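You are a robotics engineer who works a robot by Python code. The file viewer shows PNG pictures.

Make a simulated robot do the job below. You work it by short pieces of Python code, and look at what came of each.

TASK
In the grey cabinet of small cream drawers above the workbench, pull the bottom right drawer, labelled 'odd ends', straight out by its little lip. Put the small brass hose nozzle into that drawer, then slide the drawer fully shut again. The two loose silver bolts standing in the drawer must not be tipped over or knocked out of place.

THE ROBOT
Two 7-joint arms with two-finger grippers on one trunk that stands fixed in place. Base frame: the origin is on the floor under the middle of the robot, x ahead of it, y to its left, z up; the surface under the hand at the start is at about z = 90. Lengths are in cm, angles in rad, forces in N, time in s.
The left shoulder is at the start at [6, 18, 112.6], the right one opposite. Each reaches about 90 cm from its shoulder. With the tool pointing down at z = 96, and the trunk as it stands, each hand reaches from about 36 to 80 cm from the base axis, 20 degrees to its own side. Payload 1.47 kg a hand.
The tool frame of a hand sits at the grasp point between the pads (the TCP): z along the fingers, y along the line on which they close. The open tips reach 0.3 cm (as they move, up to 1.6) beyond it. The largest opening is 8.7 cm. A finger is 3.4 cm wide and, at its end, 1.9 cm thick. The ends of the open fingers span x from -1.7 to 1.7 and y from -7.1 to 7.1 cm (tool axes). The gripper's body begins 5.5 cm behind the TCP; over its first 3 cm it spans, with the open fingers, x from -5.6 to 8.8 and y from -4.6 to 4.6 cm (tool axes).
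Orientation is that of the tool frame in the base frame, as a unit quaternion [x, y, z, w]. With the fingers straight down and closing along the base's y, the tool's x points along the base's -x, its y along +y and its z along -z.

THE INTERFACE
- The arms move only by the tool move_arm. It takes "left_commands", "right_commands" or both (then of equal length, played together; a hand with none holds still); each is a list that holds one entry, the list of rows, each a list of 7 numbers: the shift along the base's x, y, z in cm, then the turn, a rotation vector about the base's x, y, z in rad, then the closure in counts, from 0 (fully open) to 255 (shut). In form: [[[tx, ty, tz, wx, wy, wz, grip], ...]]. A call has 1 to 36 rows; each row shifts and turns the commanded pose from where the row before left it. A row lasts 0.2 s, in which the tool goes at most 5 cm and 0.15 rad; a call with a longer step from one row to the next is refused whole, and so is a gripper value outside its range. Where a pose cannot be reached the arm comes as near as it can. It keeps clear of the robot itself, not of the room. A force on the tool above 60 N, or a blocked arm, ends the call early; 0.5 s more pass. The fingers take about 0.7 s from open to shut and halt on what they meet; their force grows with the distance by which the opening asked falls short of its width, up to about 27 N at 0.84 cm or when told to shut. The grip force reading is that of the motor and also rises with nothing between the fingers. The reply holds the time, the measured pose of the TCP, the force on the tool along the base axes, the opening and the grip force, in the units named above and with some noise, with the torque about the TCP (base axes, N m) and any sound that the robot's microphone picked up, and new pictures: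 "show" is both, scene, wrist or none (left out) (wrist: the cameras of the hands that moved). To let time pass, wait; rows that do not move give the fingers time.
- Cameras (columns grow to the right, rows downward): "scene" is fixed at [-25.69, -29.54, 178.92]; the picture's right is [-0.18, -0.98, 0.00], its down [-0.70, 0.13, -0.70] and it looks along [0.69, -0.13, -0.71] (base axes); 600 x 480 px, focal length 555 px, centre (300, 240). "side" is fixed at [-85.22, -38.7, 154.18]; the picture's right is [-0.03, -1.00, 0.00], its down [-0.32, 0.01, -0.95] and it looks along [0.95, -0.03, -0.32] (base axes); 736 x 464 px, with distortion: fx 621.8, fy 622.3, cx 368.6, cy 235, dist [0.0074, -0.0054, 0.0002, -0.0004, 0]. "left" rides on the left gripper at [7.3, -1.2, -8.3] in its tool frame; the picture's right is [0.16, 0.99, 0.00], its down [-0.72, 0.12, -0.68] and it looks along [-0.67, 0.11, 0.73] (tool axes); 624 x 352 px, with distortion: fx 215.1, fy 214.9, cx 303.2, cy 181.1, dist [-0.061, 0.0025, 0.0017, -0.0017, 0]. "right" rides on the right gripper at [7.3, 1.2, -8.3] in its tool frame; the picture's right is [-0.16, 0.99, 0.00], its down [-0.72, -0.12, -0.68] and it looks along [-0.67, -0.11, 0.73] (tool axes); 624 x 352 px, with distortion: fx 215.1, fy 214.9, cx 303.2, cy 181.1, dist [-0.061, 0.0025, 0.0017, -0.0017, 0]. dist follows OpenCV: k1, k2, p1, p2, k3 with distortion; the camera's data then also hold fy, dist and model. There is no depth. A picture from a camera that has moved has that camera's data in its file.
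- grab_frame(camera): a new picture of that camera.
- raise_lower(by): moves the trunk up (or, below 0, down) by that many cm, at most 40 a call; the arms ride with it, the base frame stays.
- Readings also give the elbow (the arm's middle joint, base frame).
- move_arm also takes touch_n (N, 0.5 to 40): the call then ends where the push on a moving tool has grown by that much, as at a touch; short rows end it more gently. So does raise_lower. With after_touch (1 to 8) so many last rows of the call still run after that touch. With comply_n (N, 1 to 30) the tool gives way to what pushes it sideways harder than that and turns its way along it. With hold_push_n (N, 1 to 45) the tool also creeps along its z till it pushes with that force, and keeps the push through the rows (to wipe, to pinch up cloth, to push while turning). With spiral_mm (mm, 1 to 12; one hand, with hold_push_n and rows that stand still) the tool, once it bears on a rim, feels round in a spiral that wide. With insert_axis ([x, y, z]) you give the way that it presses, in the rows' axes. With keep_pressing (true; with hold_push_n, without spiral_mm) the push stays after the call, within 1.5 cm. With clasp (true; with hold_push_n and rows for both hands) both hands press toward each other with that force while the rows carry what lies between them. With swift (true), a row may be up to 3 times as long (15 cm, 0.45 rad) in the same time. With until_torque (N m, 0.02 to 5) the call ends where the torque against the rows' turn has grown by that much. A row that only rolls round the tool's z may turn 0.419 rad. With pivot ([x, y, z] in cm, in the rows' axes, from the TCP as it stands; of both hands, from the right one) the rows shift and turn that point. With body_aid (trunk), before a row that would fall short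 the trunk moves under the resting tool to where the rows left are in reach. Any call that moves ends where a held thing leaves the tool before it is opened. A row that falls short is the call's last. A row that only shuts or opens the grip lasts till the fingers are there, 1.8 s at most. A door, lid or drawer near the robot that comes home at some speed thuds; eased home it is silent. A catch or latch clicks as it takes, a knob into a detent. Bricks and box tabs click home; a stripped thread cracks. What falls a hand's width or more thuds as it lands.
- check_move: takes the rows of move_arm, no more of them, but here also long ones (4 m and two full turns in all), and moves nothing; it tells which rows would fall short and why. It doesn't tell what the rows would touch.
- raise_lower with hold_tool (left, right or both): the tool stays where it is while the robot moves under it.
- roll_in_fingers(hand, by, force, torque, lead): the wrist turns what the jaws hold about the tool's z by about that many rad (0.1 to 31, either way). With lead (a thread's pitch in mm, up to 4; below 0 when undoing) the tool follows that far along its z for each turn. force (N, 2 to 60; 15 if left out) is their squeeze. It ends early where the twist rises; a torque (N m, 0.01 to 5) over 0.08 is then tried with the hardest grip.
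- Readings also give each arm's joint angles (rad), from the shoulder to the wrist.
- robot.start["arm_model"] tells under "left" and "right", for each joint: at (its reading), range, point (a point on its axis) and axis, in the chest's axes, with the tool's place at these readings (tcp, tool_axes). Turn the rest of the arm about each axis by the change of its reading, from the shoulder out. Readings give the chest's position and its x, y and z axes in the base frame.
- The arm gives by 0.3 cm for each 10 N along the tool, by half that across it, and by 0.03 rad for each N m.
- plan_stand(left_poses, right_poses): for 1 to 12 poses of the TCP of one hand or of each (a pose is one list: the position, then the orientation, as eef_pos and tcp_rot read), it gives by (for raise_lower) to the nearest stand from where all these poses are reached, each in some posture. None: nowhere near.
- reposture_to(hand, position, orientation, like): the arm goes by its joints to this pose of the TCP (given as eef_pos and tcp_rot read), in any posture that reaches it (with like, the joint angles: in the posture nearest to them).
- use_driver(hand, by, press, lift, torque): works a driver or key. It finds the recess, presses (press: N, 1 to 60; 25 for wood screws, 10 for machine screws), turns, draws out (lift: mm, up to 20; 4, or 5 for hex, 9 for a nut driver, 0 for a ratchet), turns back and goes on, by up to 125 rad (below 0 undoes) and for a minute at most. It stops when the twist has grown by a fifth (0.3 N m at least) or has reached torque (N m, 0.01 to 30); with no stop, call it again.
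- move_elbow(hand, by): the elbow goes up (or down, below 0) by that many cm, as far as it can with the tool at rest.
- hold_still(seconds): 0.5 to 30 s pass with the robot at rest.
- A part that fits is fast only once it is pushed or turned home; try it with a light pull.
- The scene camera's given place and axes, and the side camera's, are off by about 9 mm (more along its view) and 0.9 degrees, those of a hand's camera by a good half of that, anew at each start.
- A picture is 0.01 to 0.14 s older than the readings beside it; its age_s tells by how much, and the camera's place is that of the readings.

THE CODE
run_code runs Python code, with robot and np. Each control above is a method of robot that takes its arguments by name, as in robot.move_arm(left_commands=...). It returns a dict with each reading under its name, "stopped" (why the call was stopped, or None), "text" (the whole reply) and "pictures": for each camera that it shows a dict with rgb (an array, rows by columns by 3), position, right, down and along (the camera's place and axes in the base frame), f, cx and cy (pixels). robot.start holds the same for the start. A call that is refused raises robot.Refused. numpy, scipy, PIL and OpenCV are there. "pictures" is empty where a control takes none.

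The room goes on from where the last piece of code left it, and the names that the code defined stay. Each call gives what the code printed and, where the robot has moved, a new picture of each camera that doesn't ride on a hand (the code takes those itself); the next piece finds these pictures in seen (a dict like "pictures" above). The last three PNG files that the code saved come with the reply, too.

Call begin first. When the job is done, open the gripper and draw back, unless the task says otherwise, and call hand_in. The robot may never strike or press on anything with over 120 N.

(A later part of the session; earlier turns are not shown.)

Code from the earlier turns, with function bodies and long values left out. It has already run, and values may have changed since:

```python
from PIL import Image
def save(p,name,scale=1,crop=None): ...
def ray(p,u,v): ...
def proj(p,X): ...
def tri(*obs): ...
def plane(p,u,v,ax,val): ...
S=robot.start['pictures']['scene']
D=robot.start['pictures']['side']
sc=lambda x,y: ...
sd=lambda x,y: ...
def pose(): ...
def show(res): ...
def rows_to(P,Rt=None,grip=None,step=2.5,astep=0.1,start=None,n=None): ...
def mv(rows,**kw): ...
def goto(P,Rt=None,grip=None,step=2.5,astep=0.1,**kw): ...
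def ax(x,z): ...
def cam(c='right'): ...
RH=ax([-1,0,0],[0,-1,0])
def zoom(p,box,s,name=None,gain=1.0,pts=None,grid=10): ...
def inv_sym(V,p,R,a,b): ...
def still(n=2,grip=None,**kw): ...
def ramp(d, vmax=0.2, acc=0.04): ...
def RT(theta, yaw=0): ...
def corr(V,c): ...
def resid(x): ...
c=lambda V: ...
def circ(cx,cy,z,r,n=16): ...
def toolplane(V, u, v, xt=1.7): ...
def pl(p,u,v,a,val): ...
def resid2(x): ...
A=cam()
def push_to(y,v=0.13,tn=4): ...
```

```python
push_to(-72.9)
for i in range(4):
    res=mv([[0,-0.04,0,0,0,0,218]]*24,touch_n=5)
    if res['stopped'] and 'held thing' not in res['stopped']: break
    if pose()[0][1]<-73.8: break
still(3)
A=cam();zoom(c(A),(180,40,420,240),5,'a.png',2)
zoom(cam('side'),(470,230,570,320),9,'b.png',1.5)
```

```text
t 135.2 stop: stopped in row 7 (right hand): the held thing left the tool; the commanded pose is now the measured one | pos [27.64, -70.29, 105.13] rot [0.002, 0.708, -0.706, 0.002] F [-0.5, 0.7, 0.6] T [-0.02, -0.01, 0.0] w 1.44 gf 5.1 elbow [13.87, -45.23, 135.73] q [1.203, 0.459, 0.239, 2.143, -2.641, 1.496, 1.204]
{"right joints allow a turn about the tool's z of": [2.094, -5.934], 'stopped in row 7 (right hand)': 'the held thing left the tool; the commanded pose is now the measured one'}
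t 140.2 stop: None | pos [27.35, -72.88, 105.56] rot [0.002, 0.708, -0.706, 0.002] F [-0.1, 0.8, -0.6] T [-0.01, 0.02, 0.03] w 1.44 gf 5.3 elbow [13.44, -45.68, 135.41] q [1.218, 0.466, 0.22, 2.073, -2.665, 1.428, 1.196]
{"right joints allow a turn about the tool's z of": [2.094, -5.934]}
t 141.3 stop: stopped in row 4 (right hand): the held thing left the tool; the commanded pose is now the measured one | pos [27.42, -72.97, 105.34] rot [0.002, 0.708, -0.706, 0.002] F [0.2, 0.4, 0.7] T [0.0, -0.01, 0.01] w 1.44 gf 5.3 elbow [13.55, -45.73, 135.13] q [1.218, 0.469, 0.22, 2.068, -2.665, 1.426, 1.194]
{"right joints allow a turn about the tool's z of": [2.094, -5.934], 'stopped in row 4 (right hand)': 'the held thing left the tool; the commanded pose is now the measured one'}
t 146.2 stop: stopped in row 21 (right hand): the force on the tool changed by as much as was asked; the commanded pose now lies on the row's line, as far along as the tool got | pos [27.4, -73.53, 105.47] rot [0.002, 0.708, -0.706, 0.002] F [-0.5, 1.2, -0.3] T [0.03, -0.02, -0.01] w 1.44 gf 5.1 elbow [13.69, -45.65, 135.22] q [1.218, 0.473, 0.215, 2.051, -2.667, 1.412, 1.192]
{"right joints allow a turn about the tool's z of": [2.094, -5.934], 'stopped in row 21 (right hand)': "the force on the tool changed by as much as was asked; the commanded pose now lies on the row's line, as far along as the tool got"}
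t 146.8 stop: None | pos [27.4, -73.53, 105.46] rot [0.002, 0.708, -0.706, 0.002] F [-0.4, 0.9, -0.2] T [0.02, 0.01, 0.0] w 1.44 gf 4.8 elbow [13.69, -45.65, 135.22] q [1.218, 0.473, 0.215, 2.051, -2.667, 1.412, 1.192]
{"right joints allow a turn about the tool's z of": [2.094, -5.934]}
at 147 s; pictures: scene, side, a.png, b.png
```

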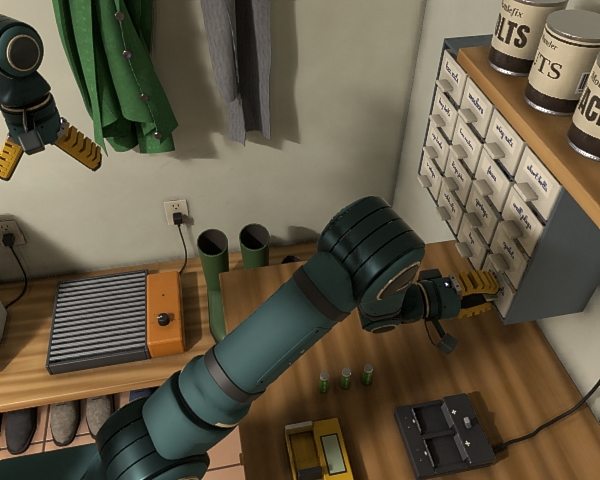

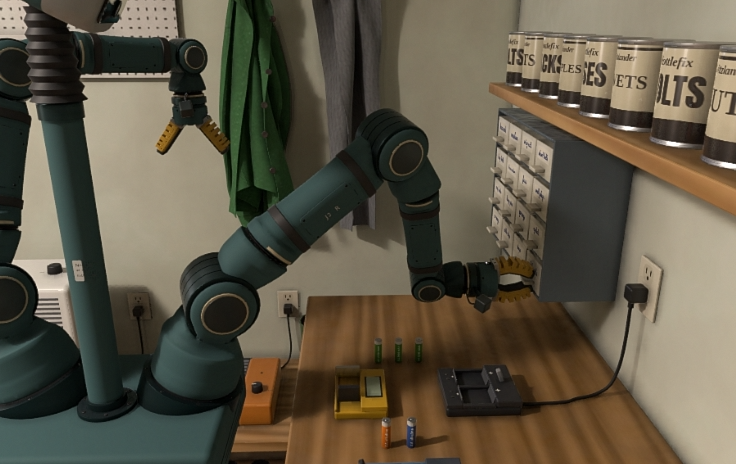

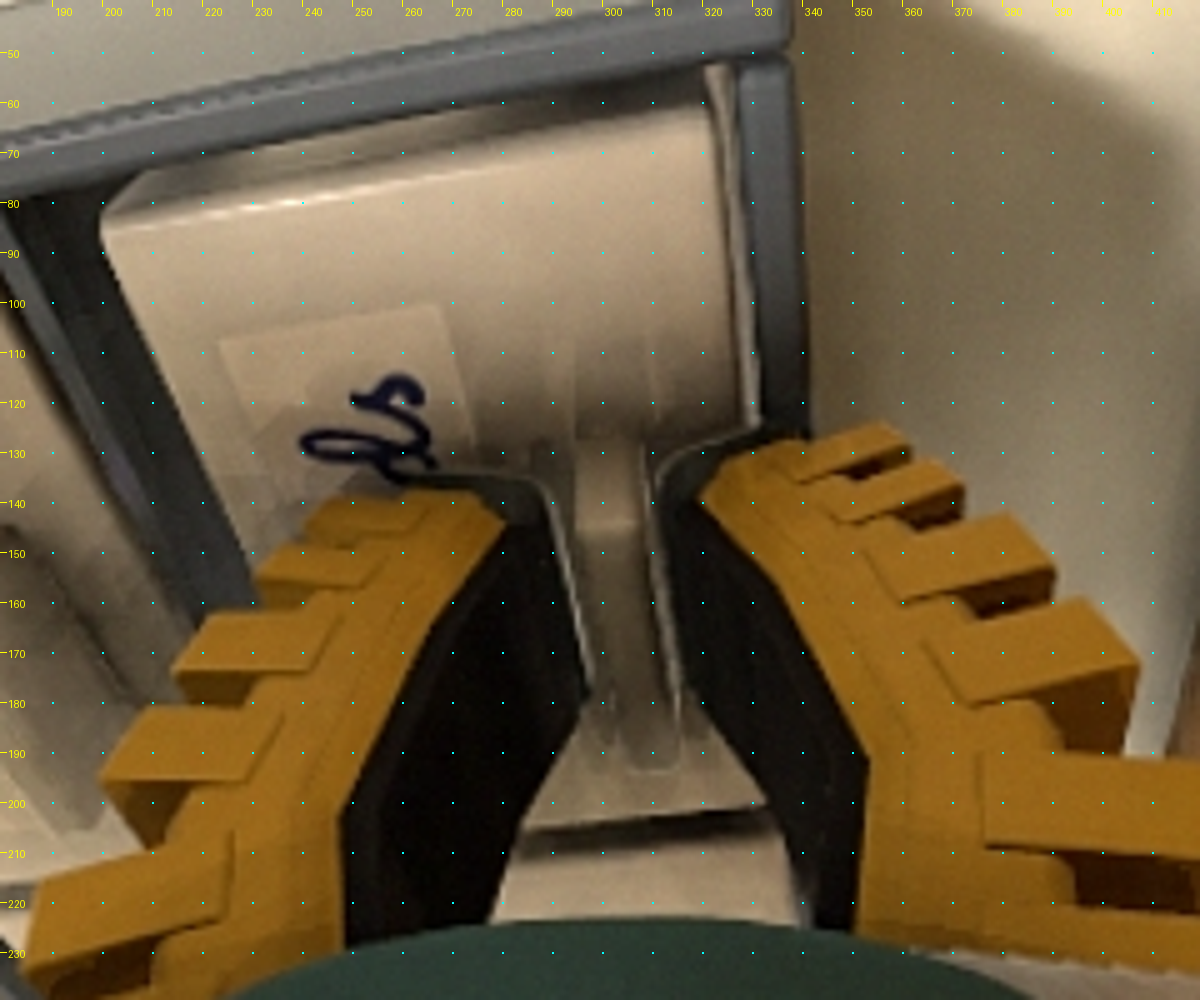

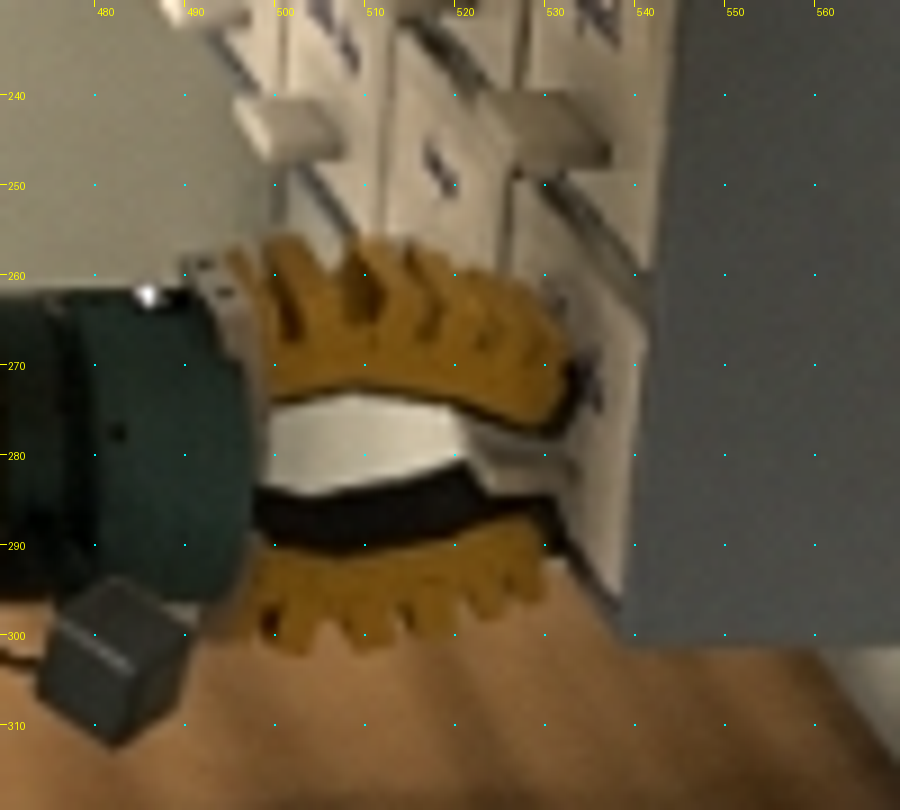

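```python
mv(ramp([0,3.5,0],0.5,0.1))
goto([28,-62,106],RH,step=1.5)
goto([28,-59,116],RH,step=2)
goto([26.5,-61,117],RT(45),grip=60)
goto([26.1,-67.5,115.7],RT(45),step=1,touch_n=4);still(3)
E1=cam();zoom(c(E1),(225,80,385,200),7,'a.png',2.5,grid=0)
goto([26.1,-67.5,117],RT(45),step=0.5);still(3)
E2=cam();zoom(c(E2),(225,70,385,190),7,'b.png',2.5,grid=0)
```

```text
t 149.5 stop: None | pos [27.49, -69.88, 105.55] rot [0.002, 0.708, -0.706, 0.002] F [-0.2, -1.0, 0.6] T [-0.03, 0.0, 0.0] w 1.44 gf 4.5 elbow [13.85, -45.08, 136.13] q [1.189, 0.445, 0.223, 2.155, -2.635, 1.492, 1.21]
{"right joints allow a turn about the tool's z of": [2.094, -5.934]}
t 151.1 stop: None | pos [27.92, -62.25, 106.03] rot [0.002, 0.708, -0.706, 0.002] F [0.3, 1.0, -0.2] T [0.01, -0.03, -0.03] w 1.44 gf 5.6 elbow [15.11, -43.57, 137.17] q [1.1, 0.41, 0.264, 2.354, -2.524, 1.676, 1.248]
{"right joints allow a turn about the tool's z of": [2.269, -5.934]}
t 152.7 stop: None | pos [27.95, -58.85, 115.81] rot [0.001, -0.705, 0.709, 0.002] F [0.1, -0.9, 0.3] T [0.03, 0.04, 0.02] w 1.44 gf 5.4 elbow [10.44, -35.24, 144.22] q [1.025, 0.093, 0.319, 2.445, -2.361, 1.525, 1.098]
{"right joints allow a turn about the tool's z of": [1.92, -4.014]}
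t 156.7 stop: None | pos [26.64, -61.03, 117.22] rot [0.653, 0.653, -0.27, 0.274] F [0.1, 0.3, 0.2] T [0.0, 0.0, 0.01] w 6.76 gf 2.9 elbow [5.17, -27.49, 147.69] q [1.079, -0.185, 0.234, 2.138, -1.316, 0.646, 1.656]
{"right joints allow a turn about the tool's z of": [1.396, -4.538]}
t 159.8 stop: None | pos [26.07, -67.7, 115.85] rot [0.652, 0.653, -0.275, 0.269] F [0.8, -0.4, 0.4] T [0.0, 0.01, -0.01] w 6.76 gf 3.0 elbow [7.51, -31.8, 146.46] q [1.115, -0.054, 0.161, 1.988, -1.321, 0.571, 1.569]
{"right joints allow a turn about the tool's z of": [1.396, -4.538]}
t 160.5 stop: None | pos [26.06, -67.68, 115.83] rot [0.652, 0.653, -0.275, 0.269] F [0.7, -0.7, -0.1] T [0.02, 0.0, 0.0] w 6.76 gf 2.7 elbow [7.51, -31.8, 146.46] q [1.115, -0.054, 0.161, 1.988, -1.323, 0.571, 1.571]
{"right joints allow a turn about the tool's z of": [1.396, -4.538]}
t 161.4 stop: None | pos [26.12, -67.26, 116.83] rot [0.654, 0.653, -0.269, 0.271] F [-0.9, 0.9, 0.5] T [-0.01, -0.01, -0.02] w 6.76 gf 4.0 elbow [7.05, -31.02, 146.7] q [1.108, -0.075, 0.157, 1.977, -1.26, 0.576, 1.513]
{"right joints allow a turn about the tool's z of": [1.396, -4.538]}
t 162.1 stop: None | pos [26.13, -67.27, 116.79] rot [0.654, 0.654, -0.269, 0.27] F [0.3, 0.7, -0.4] T [-0.01, 0.03, 0.02] w 6.76 gf 2.7 elbow [7.05, -31.02, 146.7] q [1.108, -0.075, 0.157, 1.977, -1.26, 0.576, 1.513]
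{"right joints allow a turn about the tool's z of": [1.396, -4.538]}
at 162 s; pictures: scene, side, a.png, b.png
```

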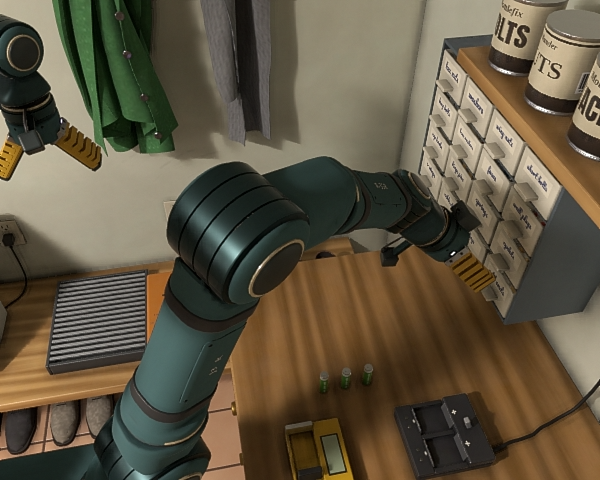

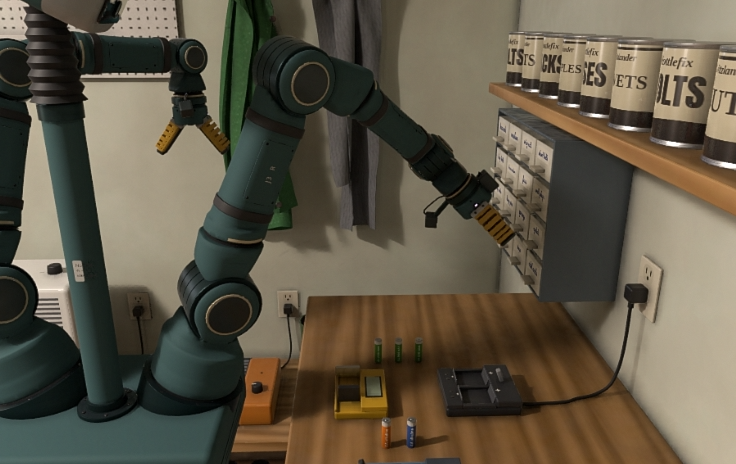

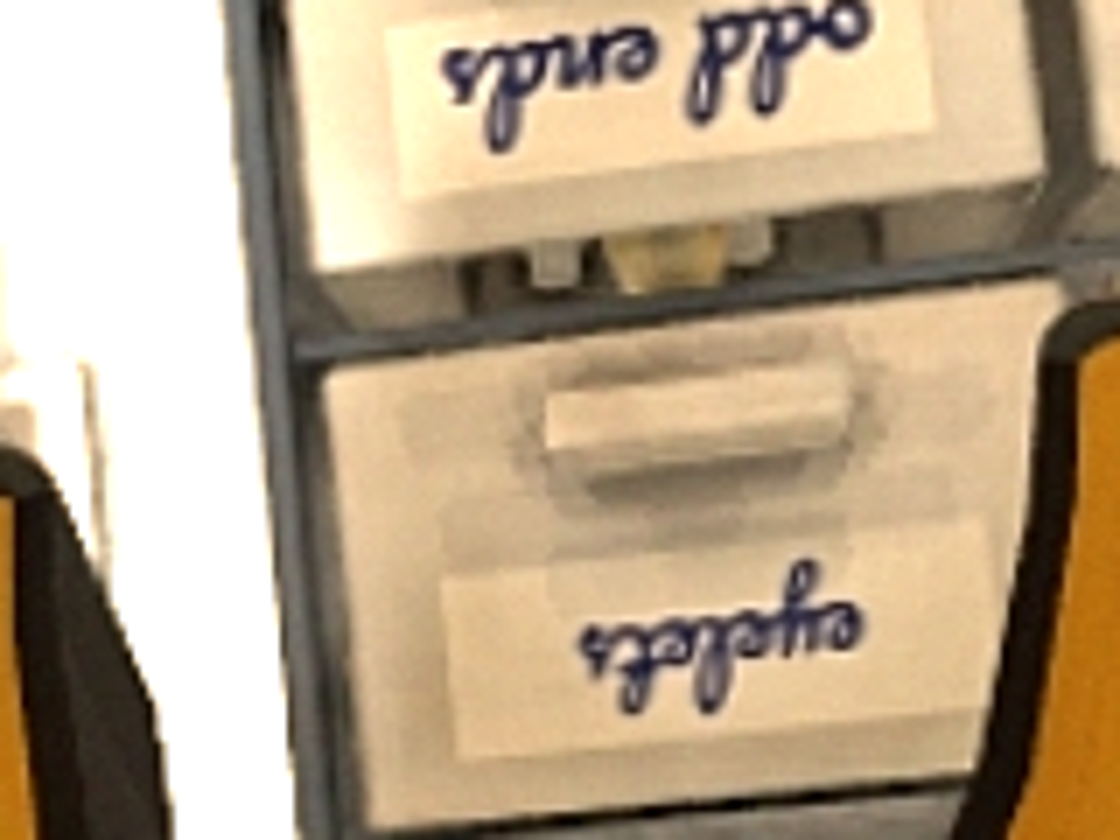

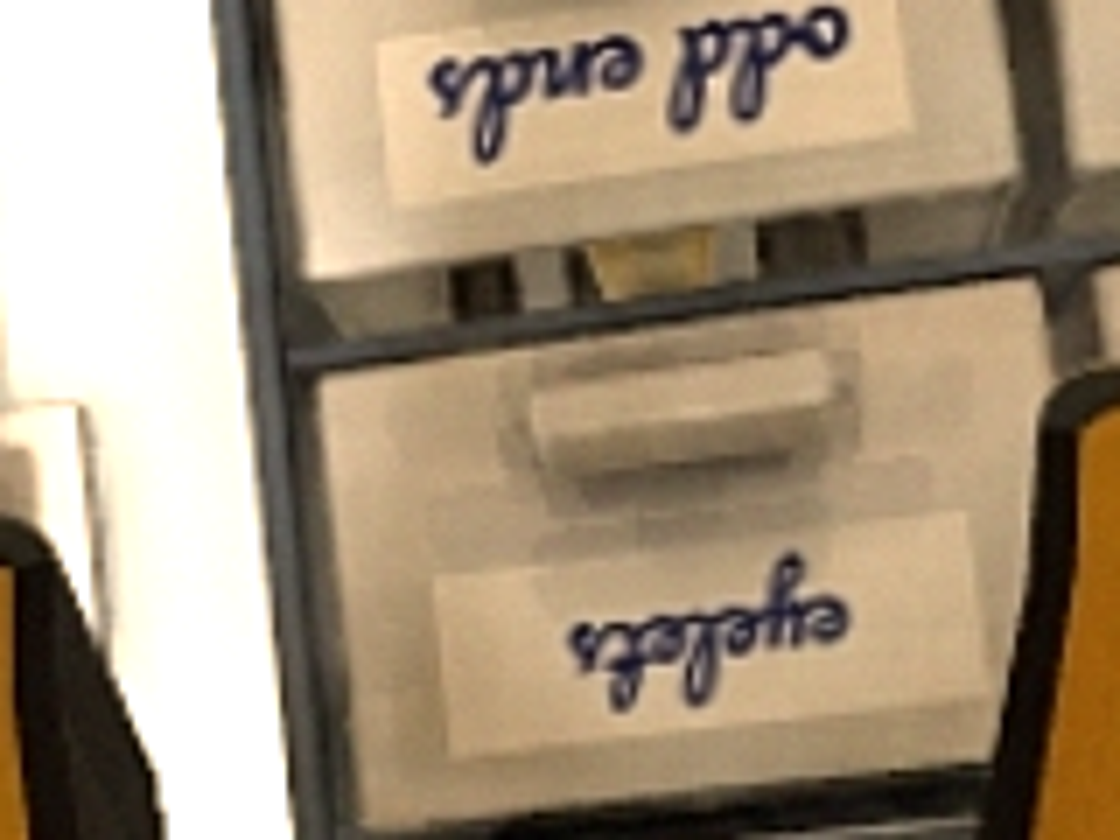

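```python
goto([28,-58,120],RT(35),step=2)
goto([40,-48,122],RT(0,60),grip=0);still(2)
F=cam('scene');F2=cam('side')
im=Image.new('RGB',(1200,900))
im.paste(zoom(S,(420,210,540,330),5,None,1.4,grid=0),(0,0));im.paste(zoom(F,(420,210,540,330),5,None,1.4,grid=0),(600,0))
im.paste(zoom(D,(470,245,590,305),5,None,1.4,grid=0),(0,600));im.paste(zoom(F2,(470,245,590,305),5,None,1.4,grid=0),(600,600))
im.save('a.png')
```

```text
t 163.6 stop: None | pos [27.83, -57.86, 119.86] rot [0.674, 0.675, -0.21, 0.213] F [0.3, -0.5, -0.6] T [0.0, -0.01, 0.0] w 6.76 gf 3.6 elbow [3.77, -26.1, 147.86] q [0.979, -0.23, 0.209, 2.044, -0.895, 0.789, 1.292]
{"right joints allow a turn about the tool's z of": [2.793, -4.363]}
t 166.5 stop: None | pos [40.05, -48.23, 122.28] rot [0.258, 0.966, -0.004, -0.002] F [0.0, -0.7, 0.0] T [-0.03, -0.02, 0.02] w 8.74 gf 0.1 elbow [10.42, -33.13, 145.66] q [0.681, 0.035, 0.194, 1.609, -0.332, 1.344, 0.086]
{"right joints allow a turn about the tool's z of": [2.793, -2.967]}
t 166.9 stop: None | pos [40.03, -48.26, 122.26] rot [0.259, 0.966, -0.003, -0.002] F [-0.5, -0.7, 0.5] T [-0.03, -0.04, -0.02] w 8.74 gf 0.0 elbow [10.42, -33.13, 145.66] q [0.681, 0.033, 0.194, 1.609, -0.332, 1.344, 0.087]
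{"right joints allow a turn about the tool's z of": [2.793, -2.967]}
at 167 s; pictures: scene, side, a.png
```

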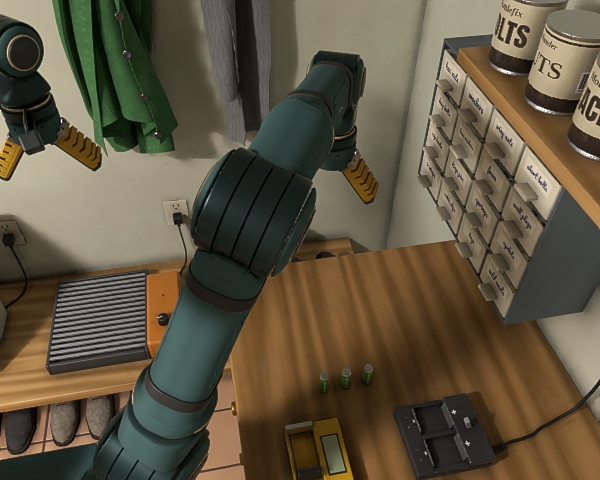

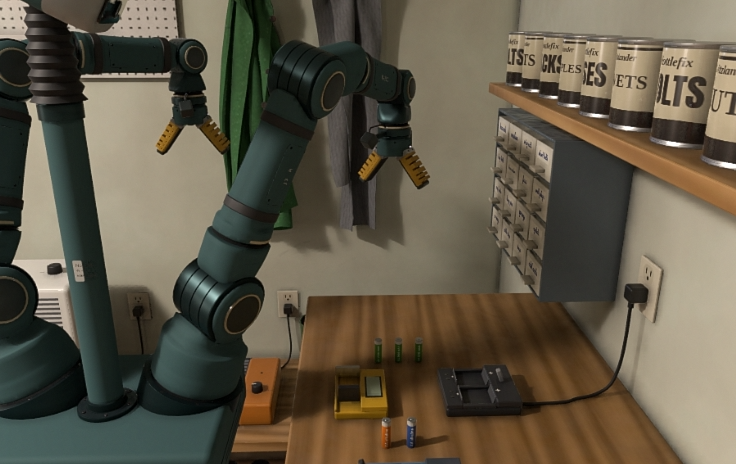

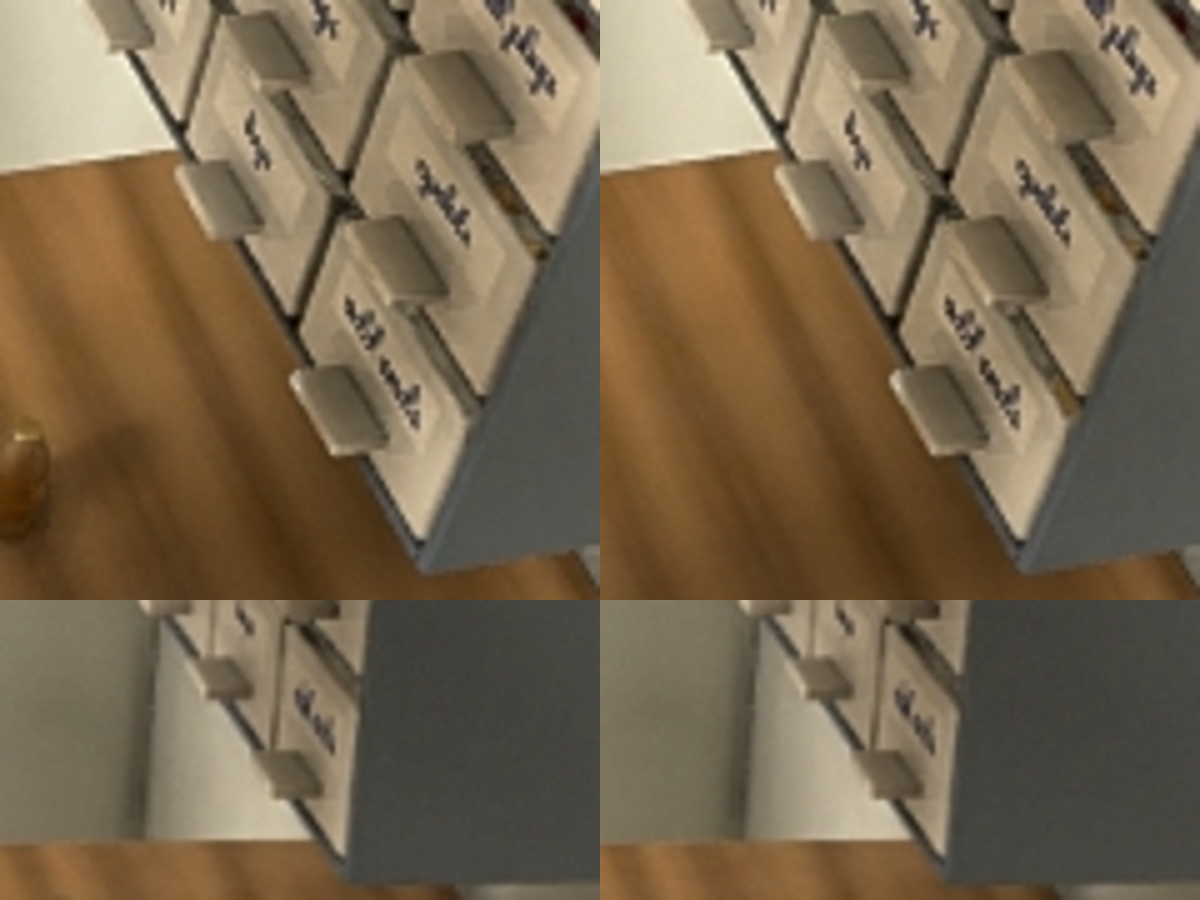

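Request:
hand_in()

```text
Handed in.
```

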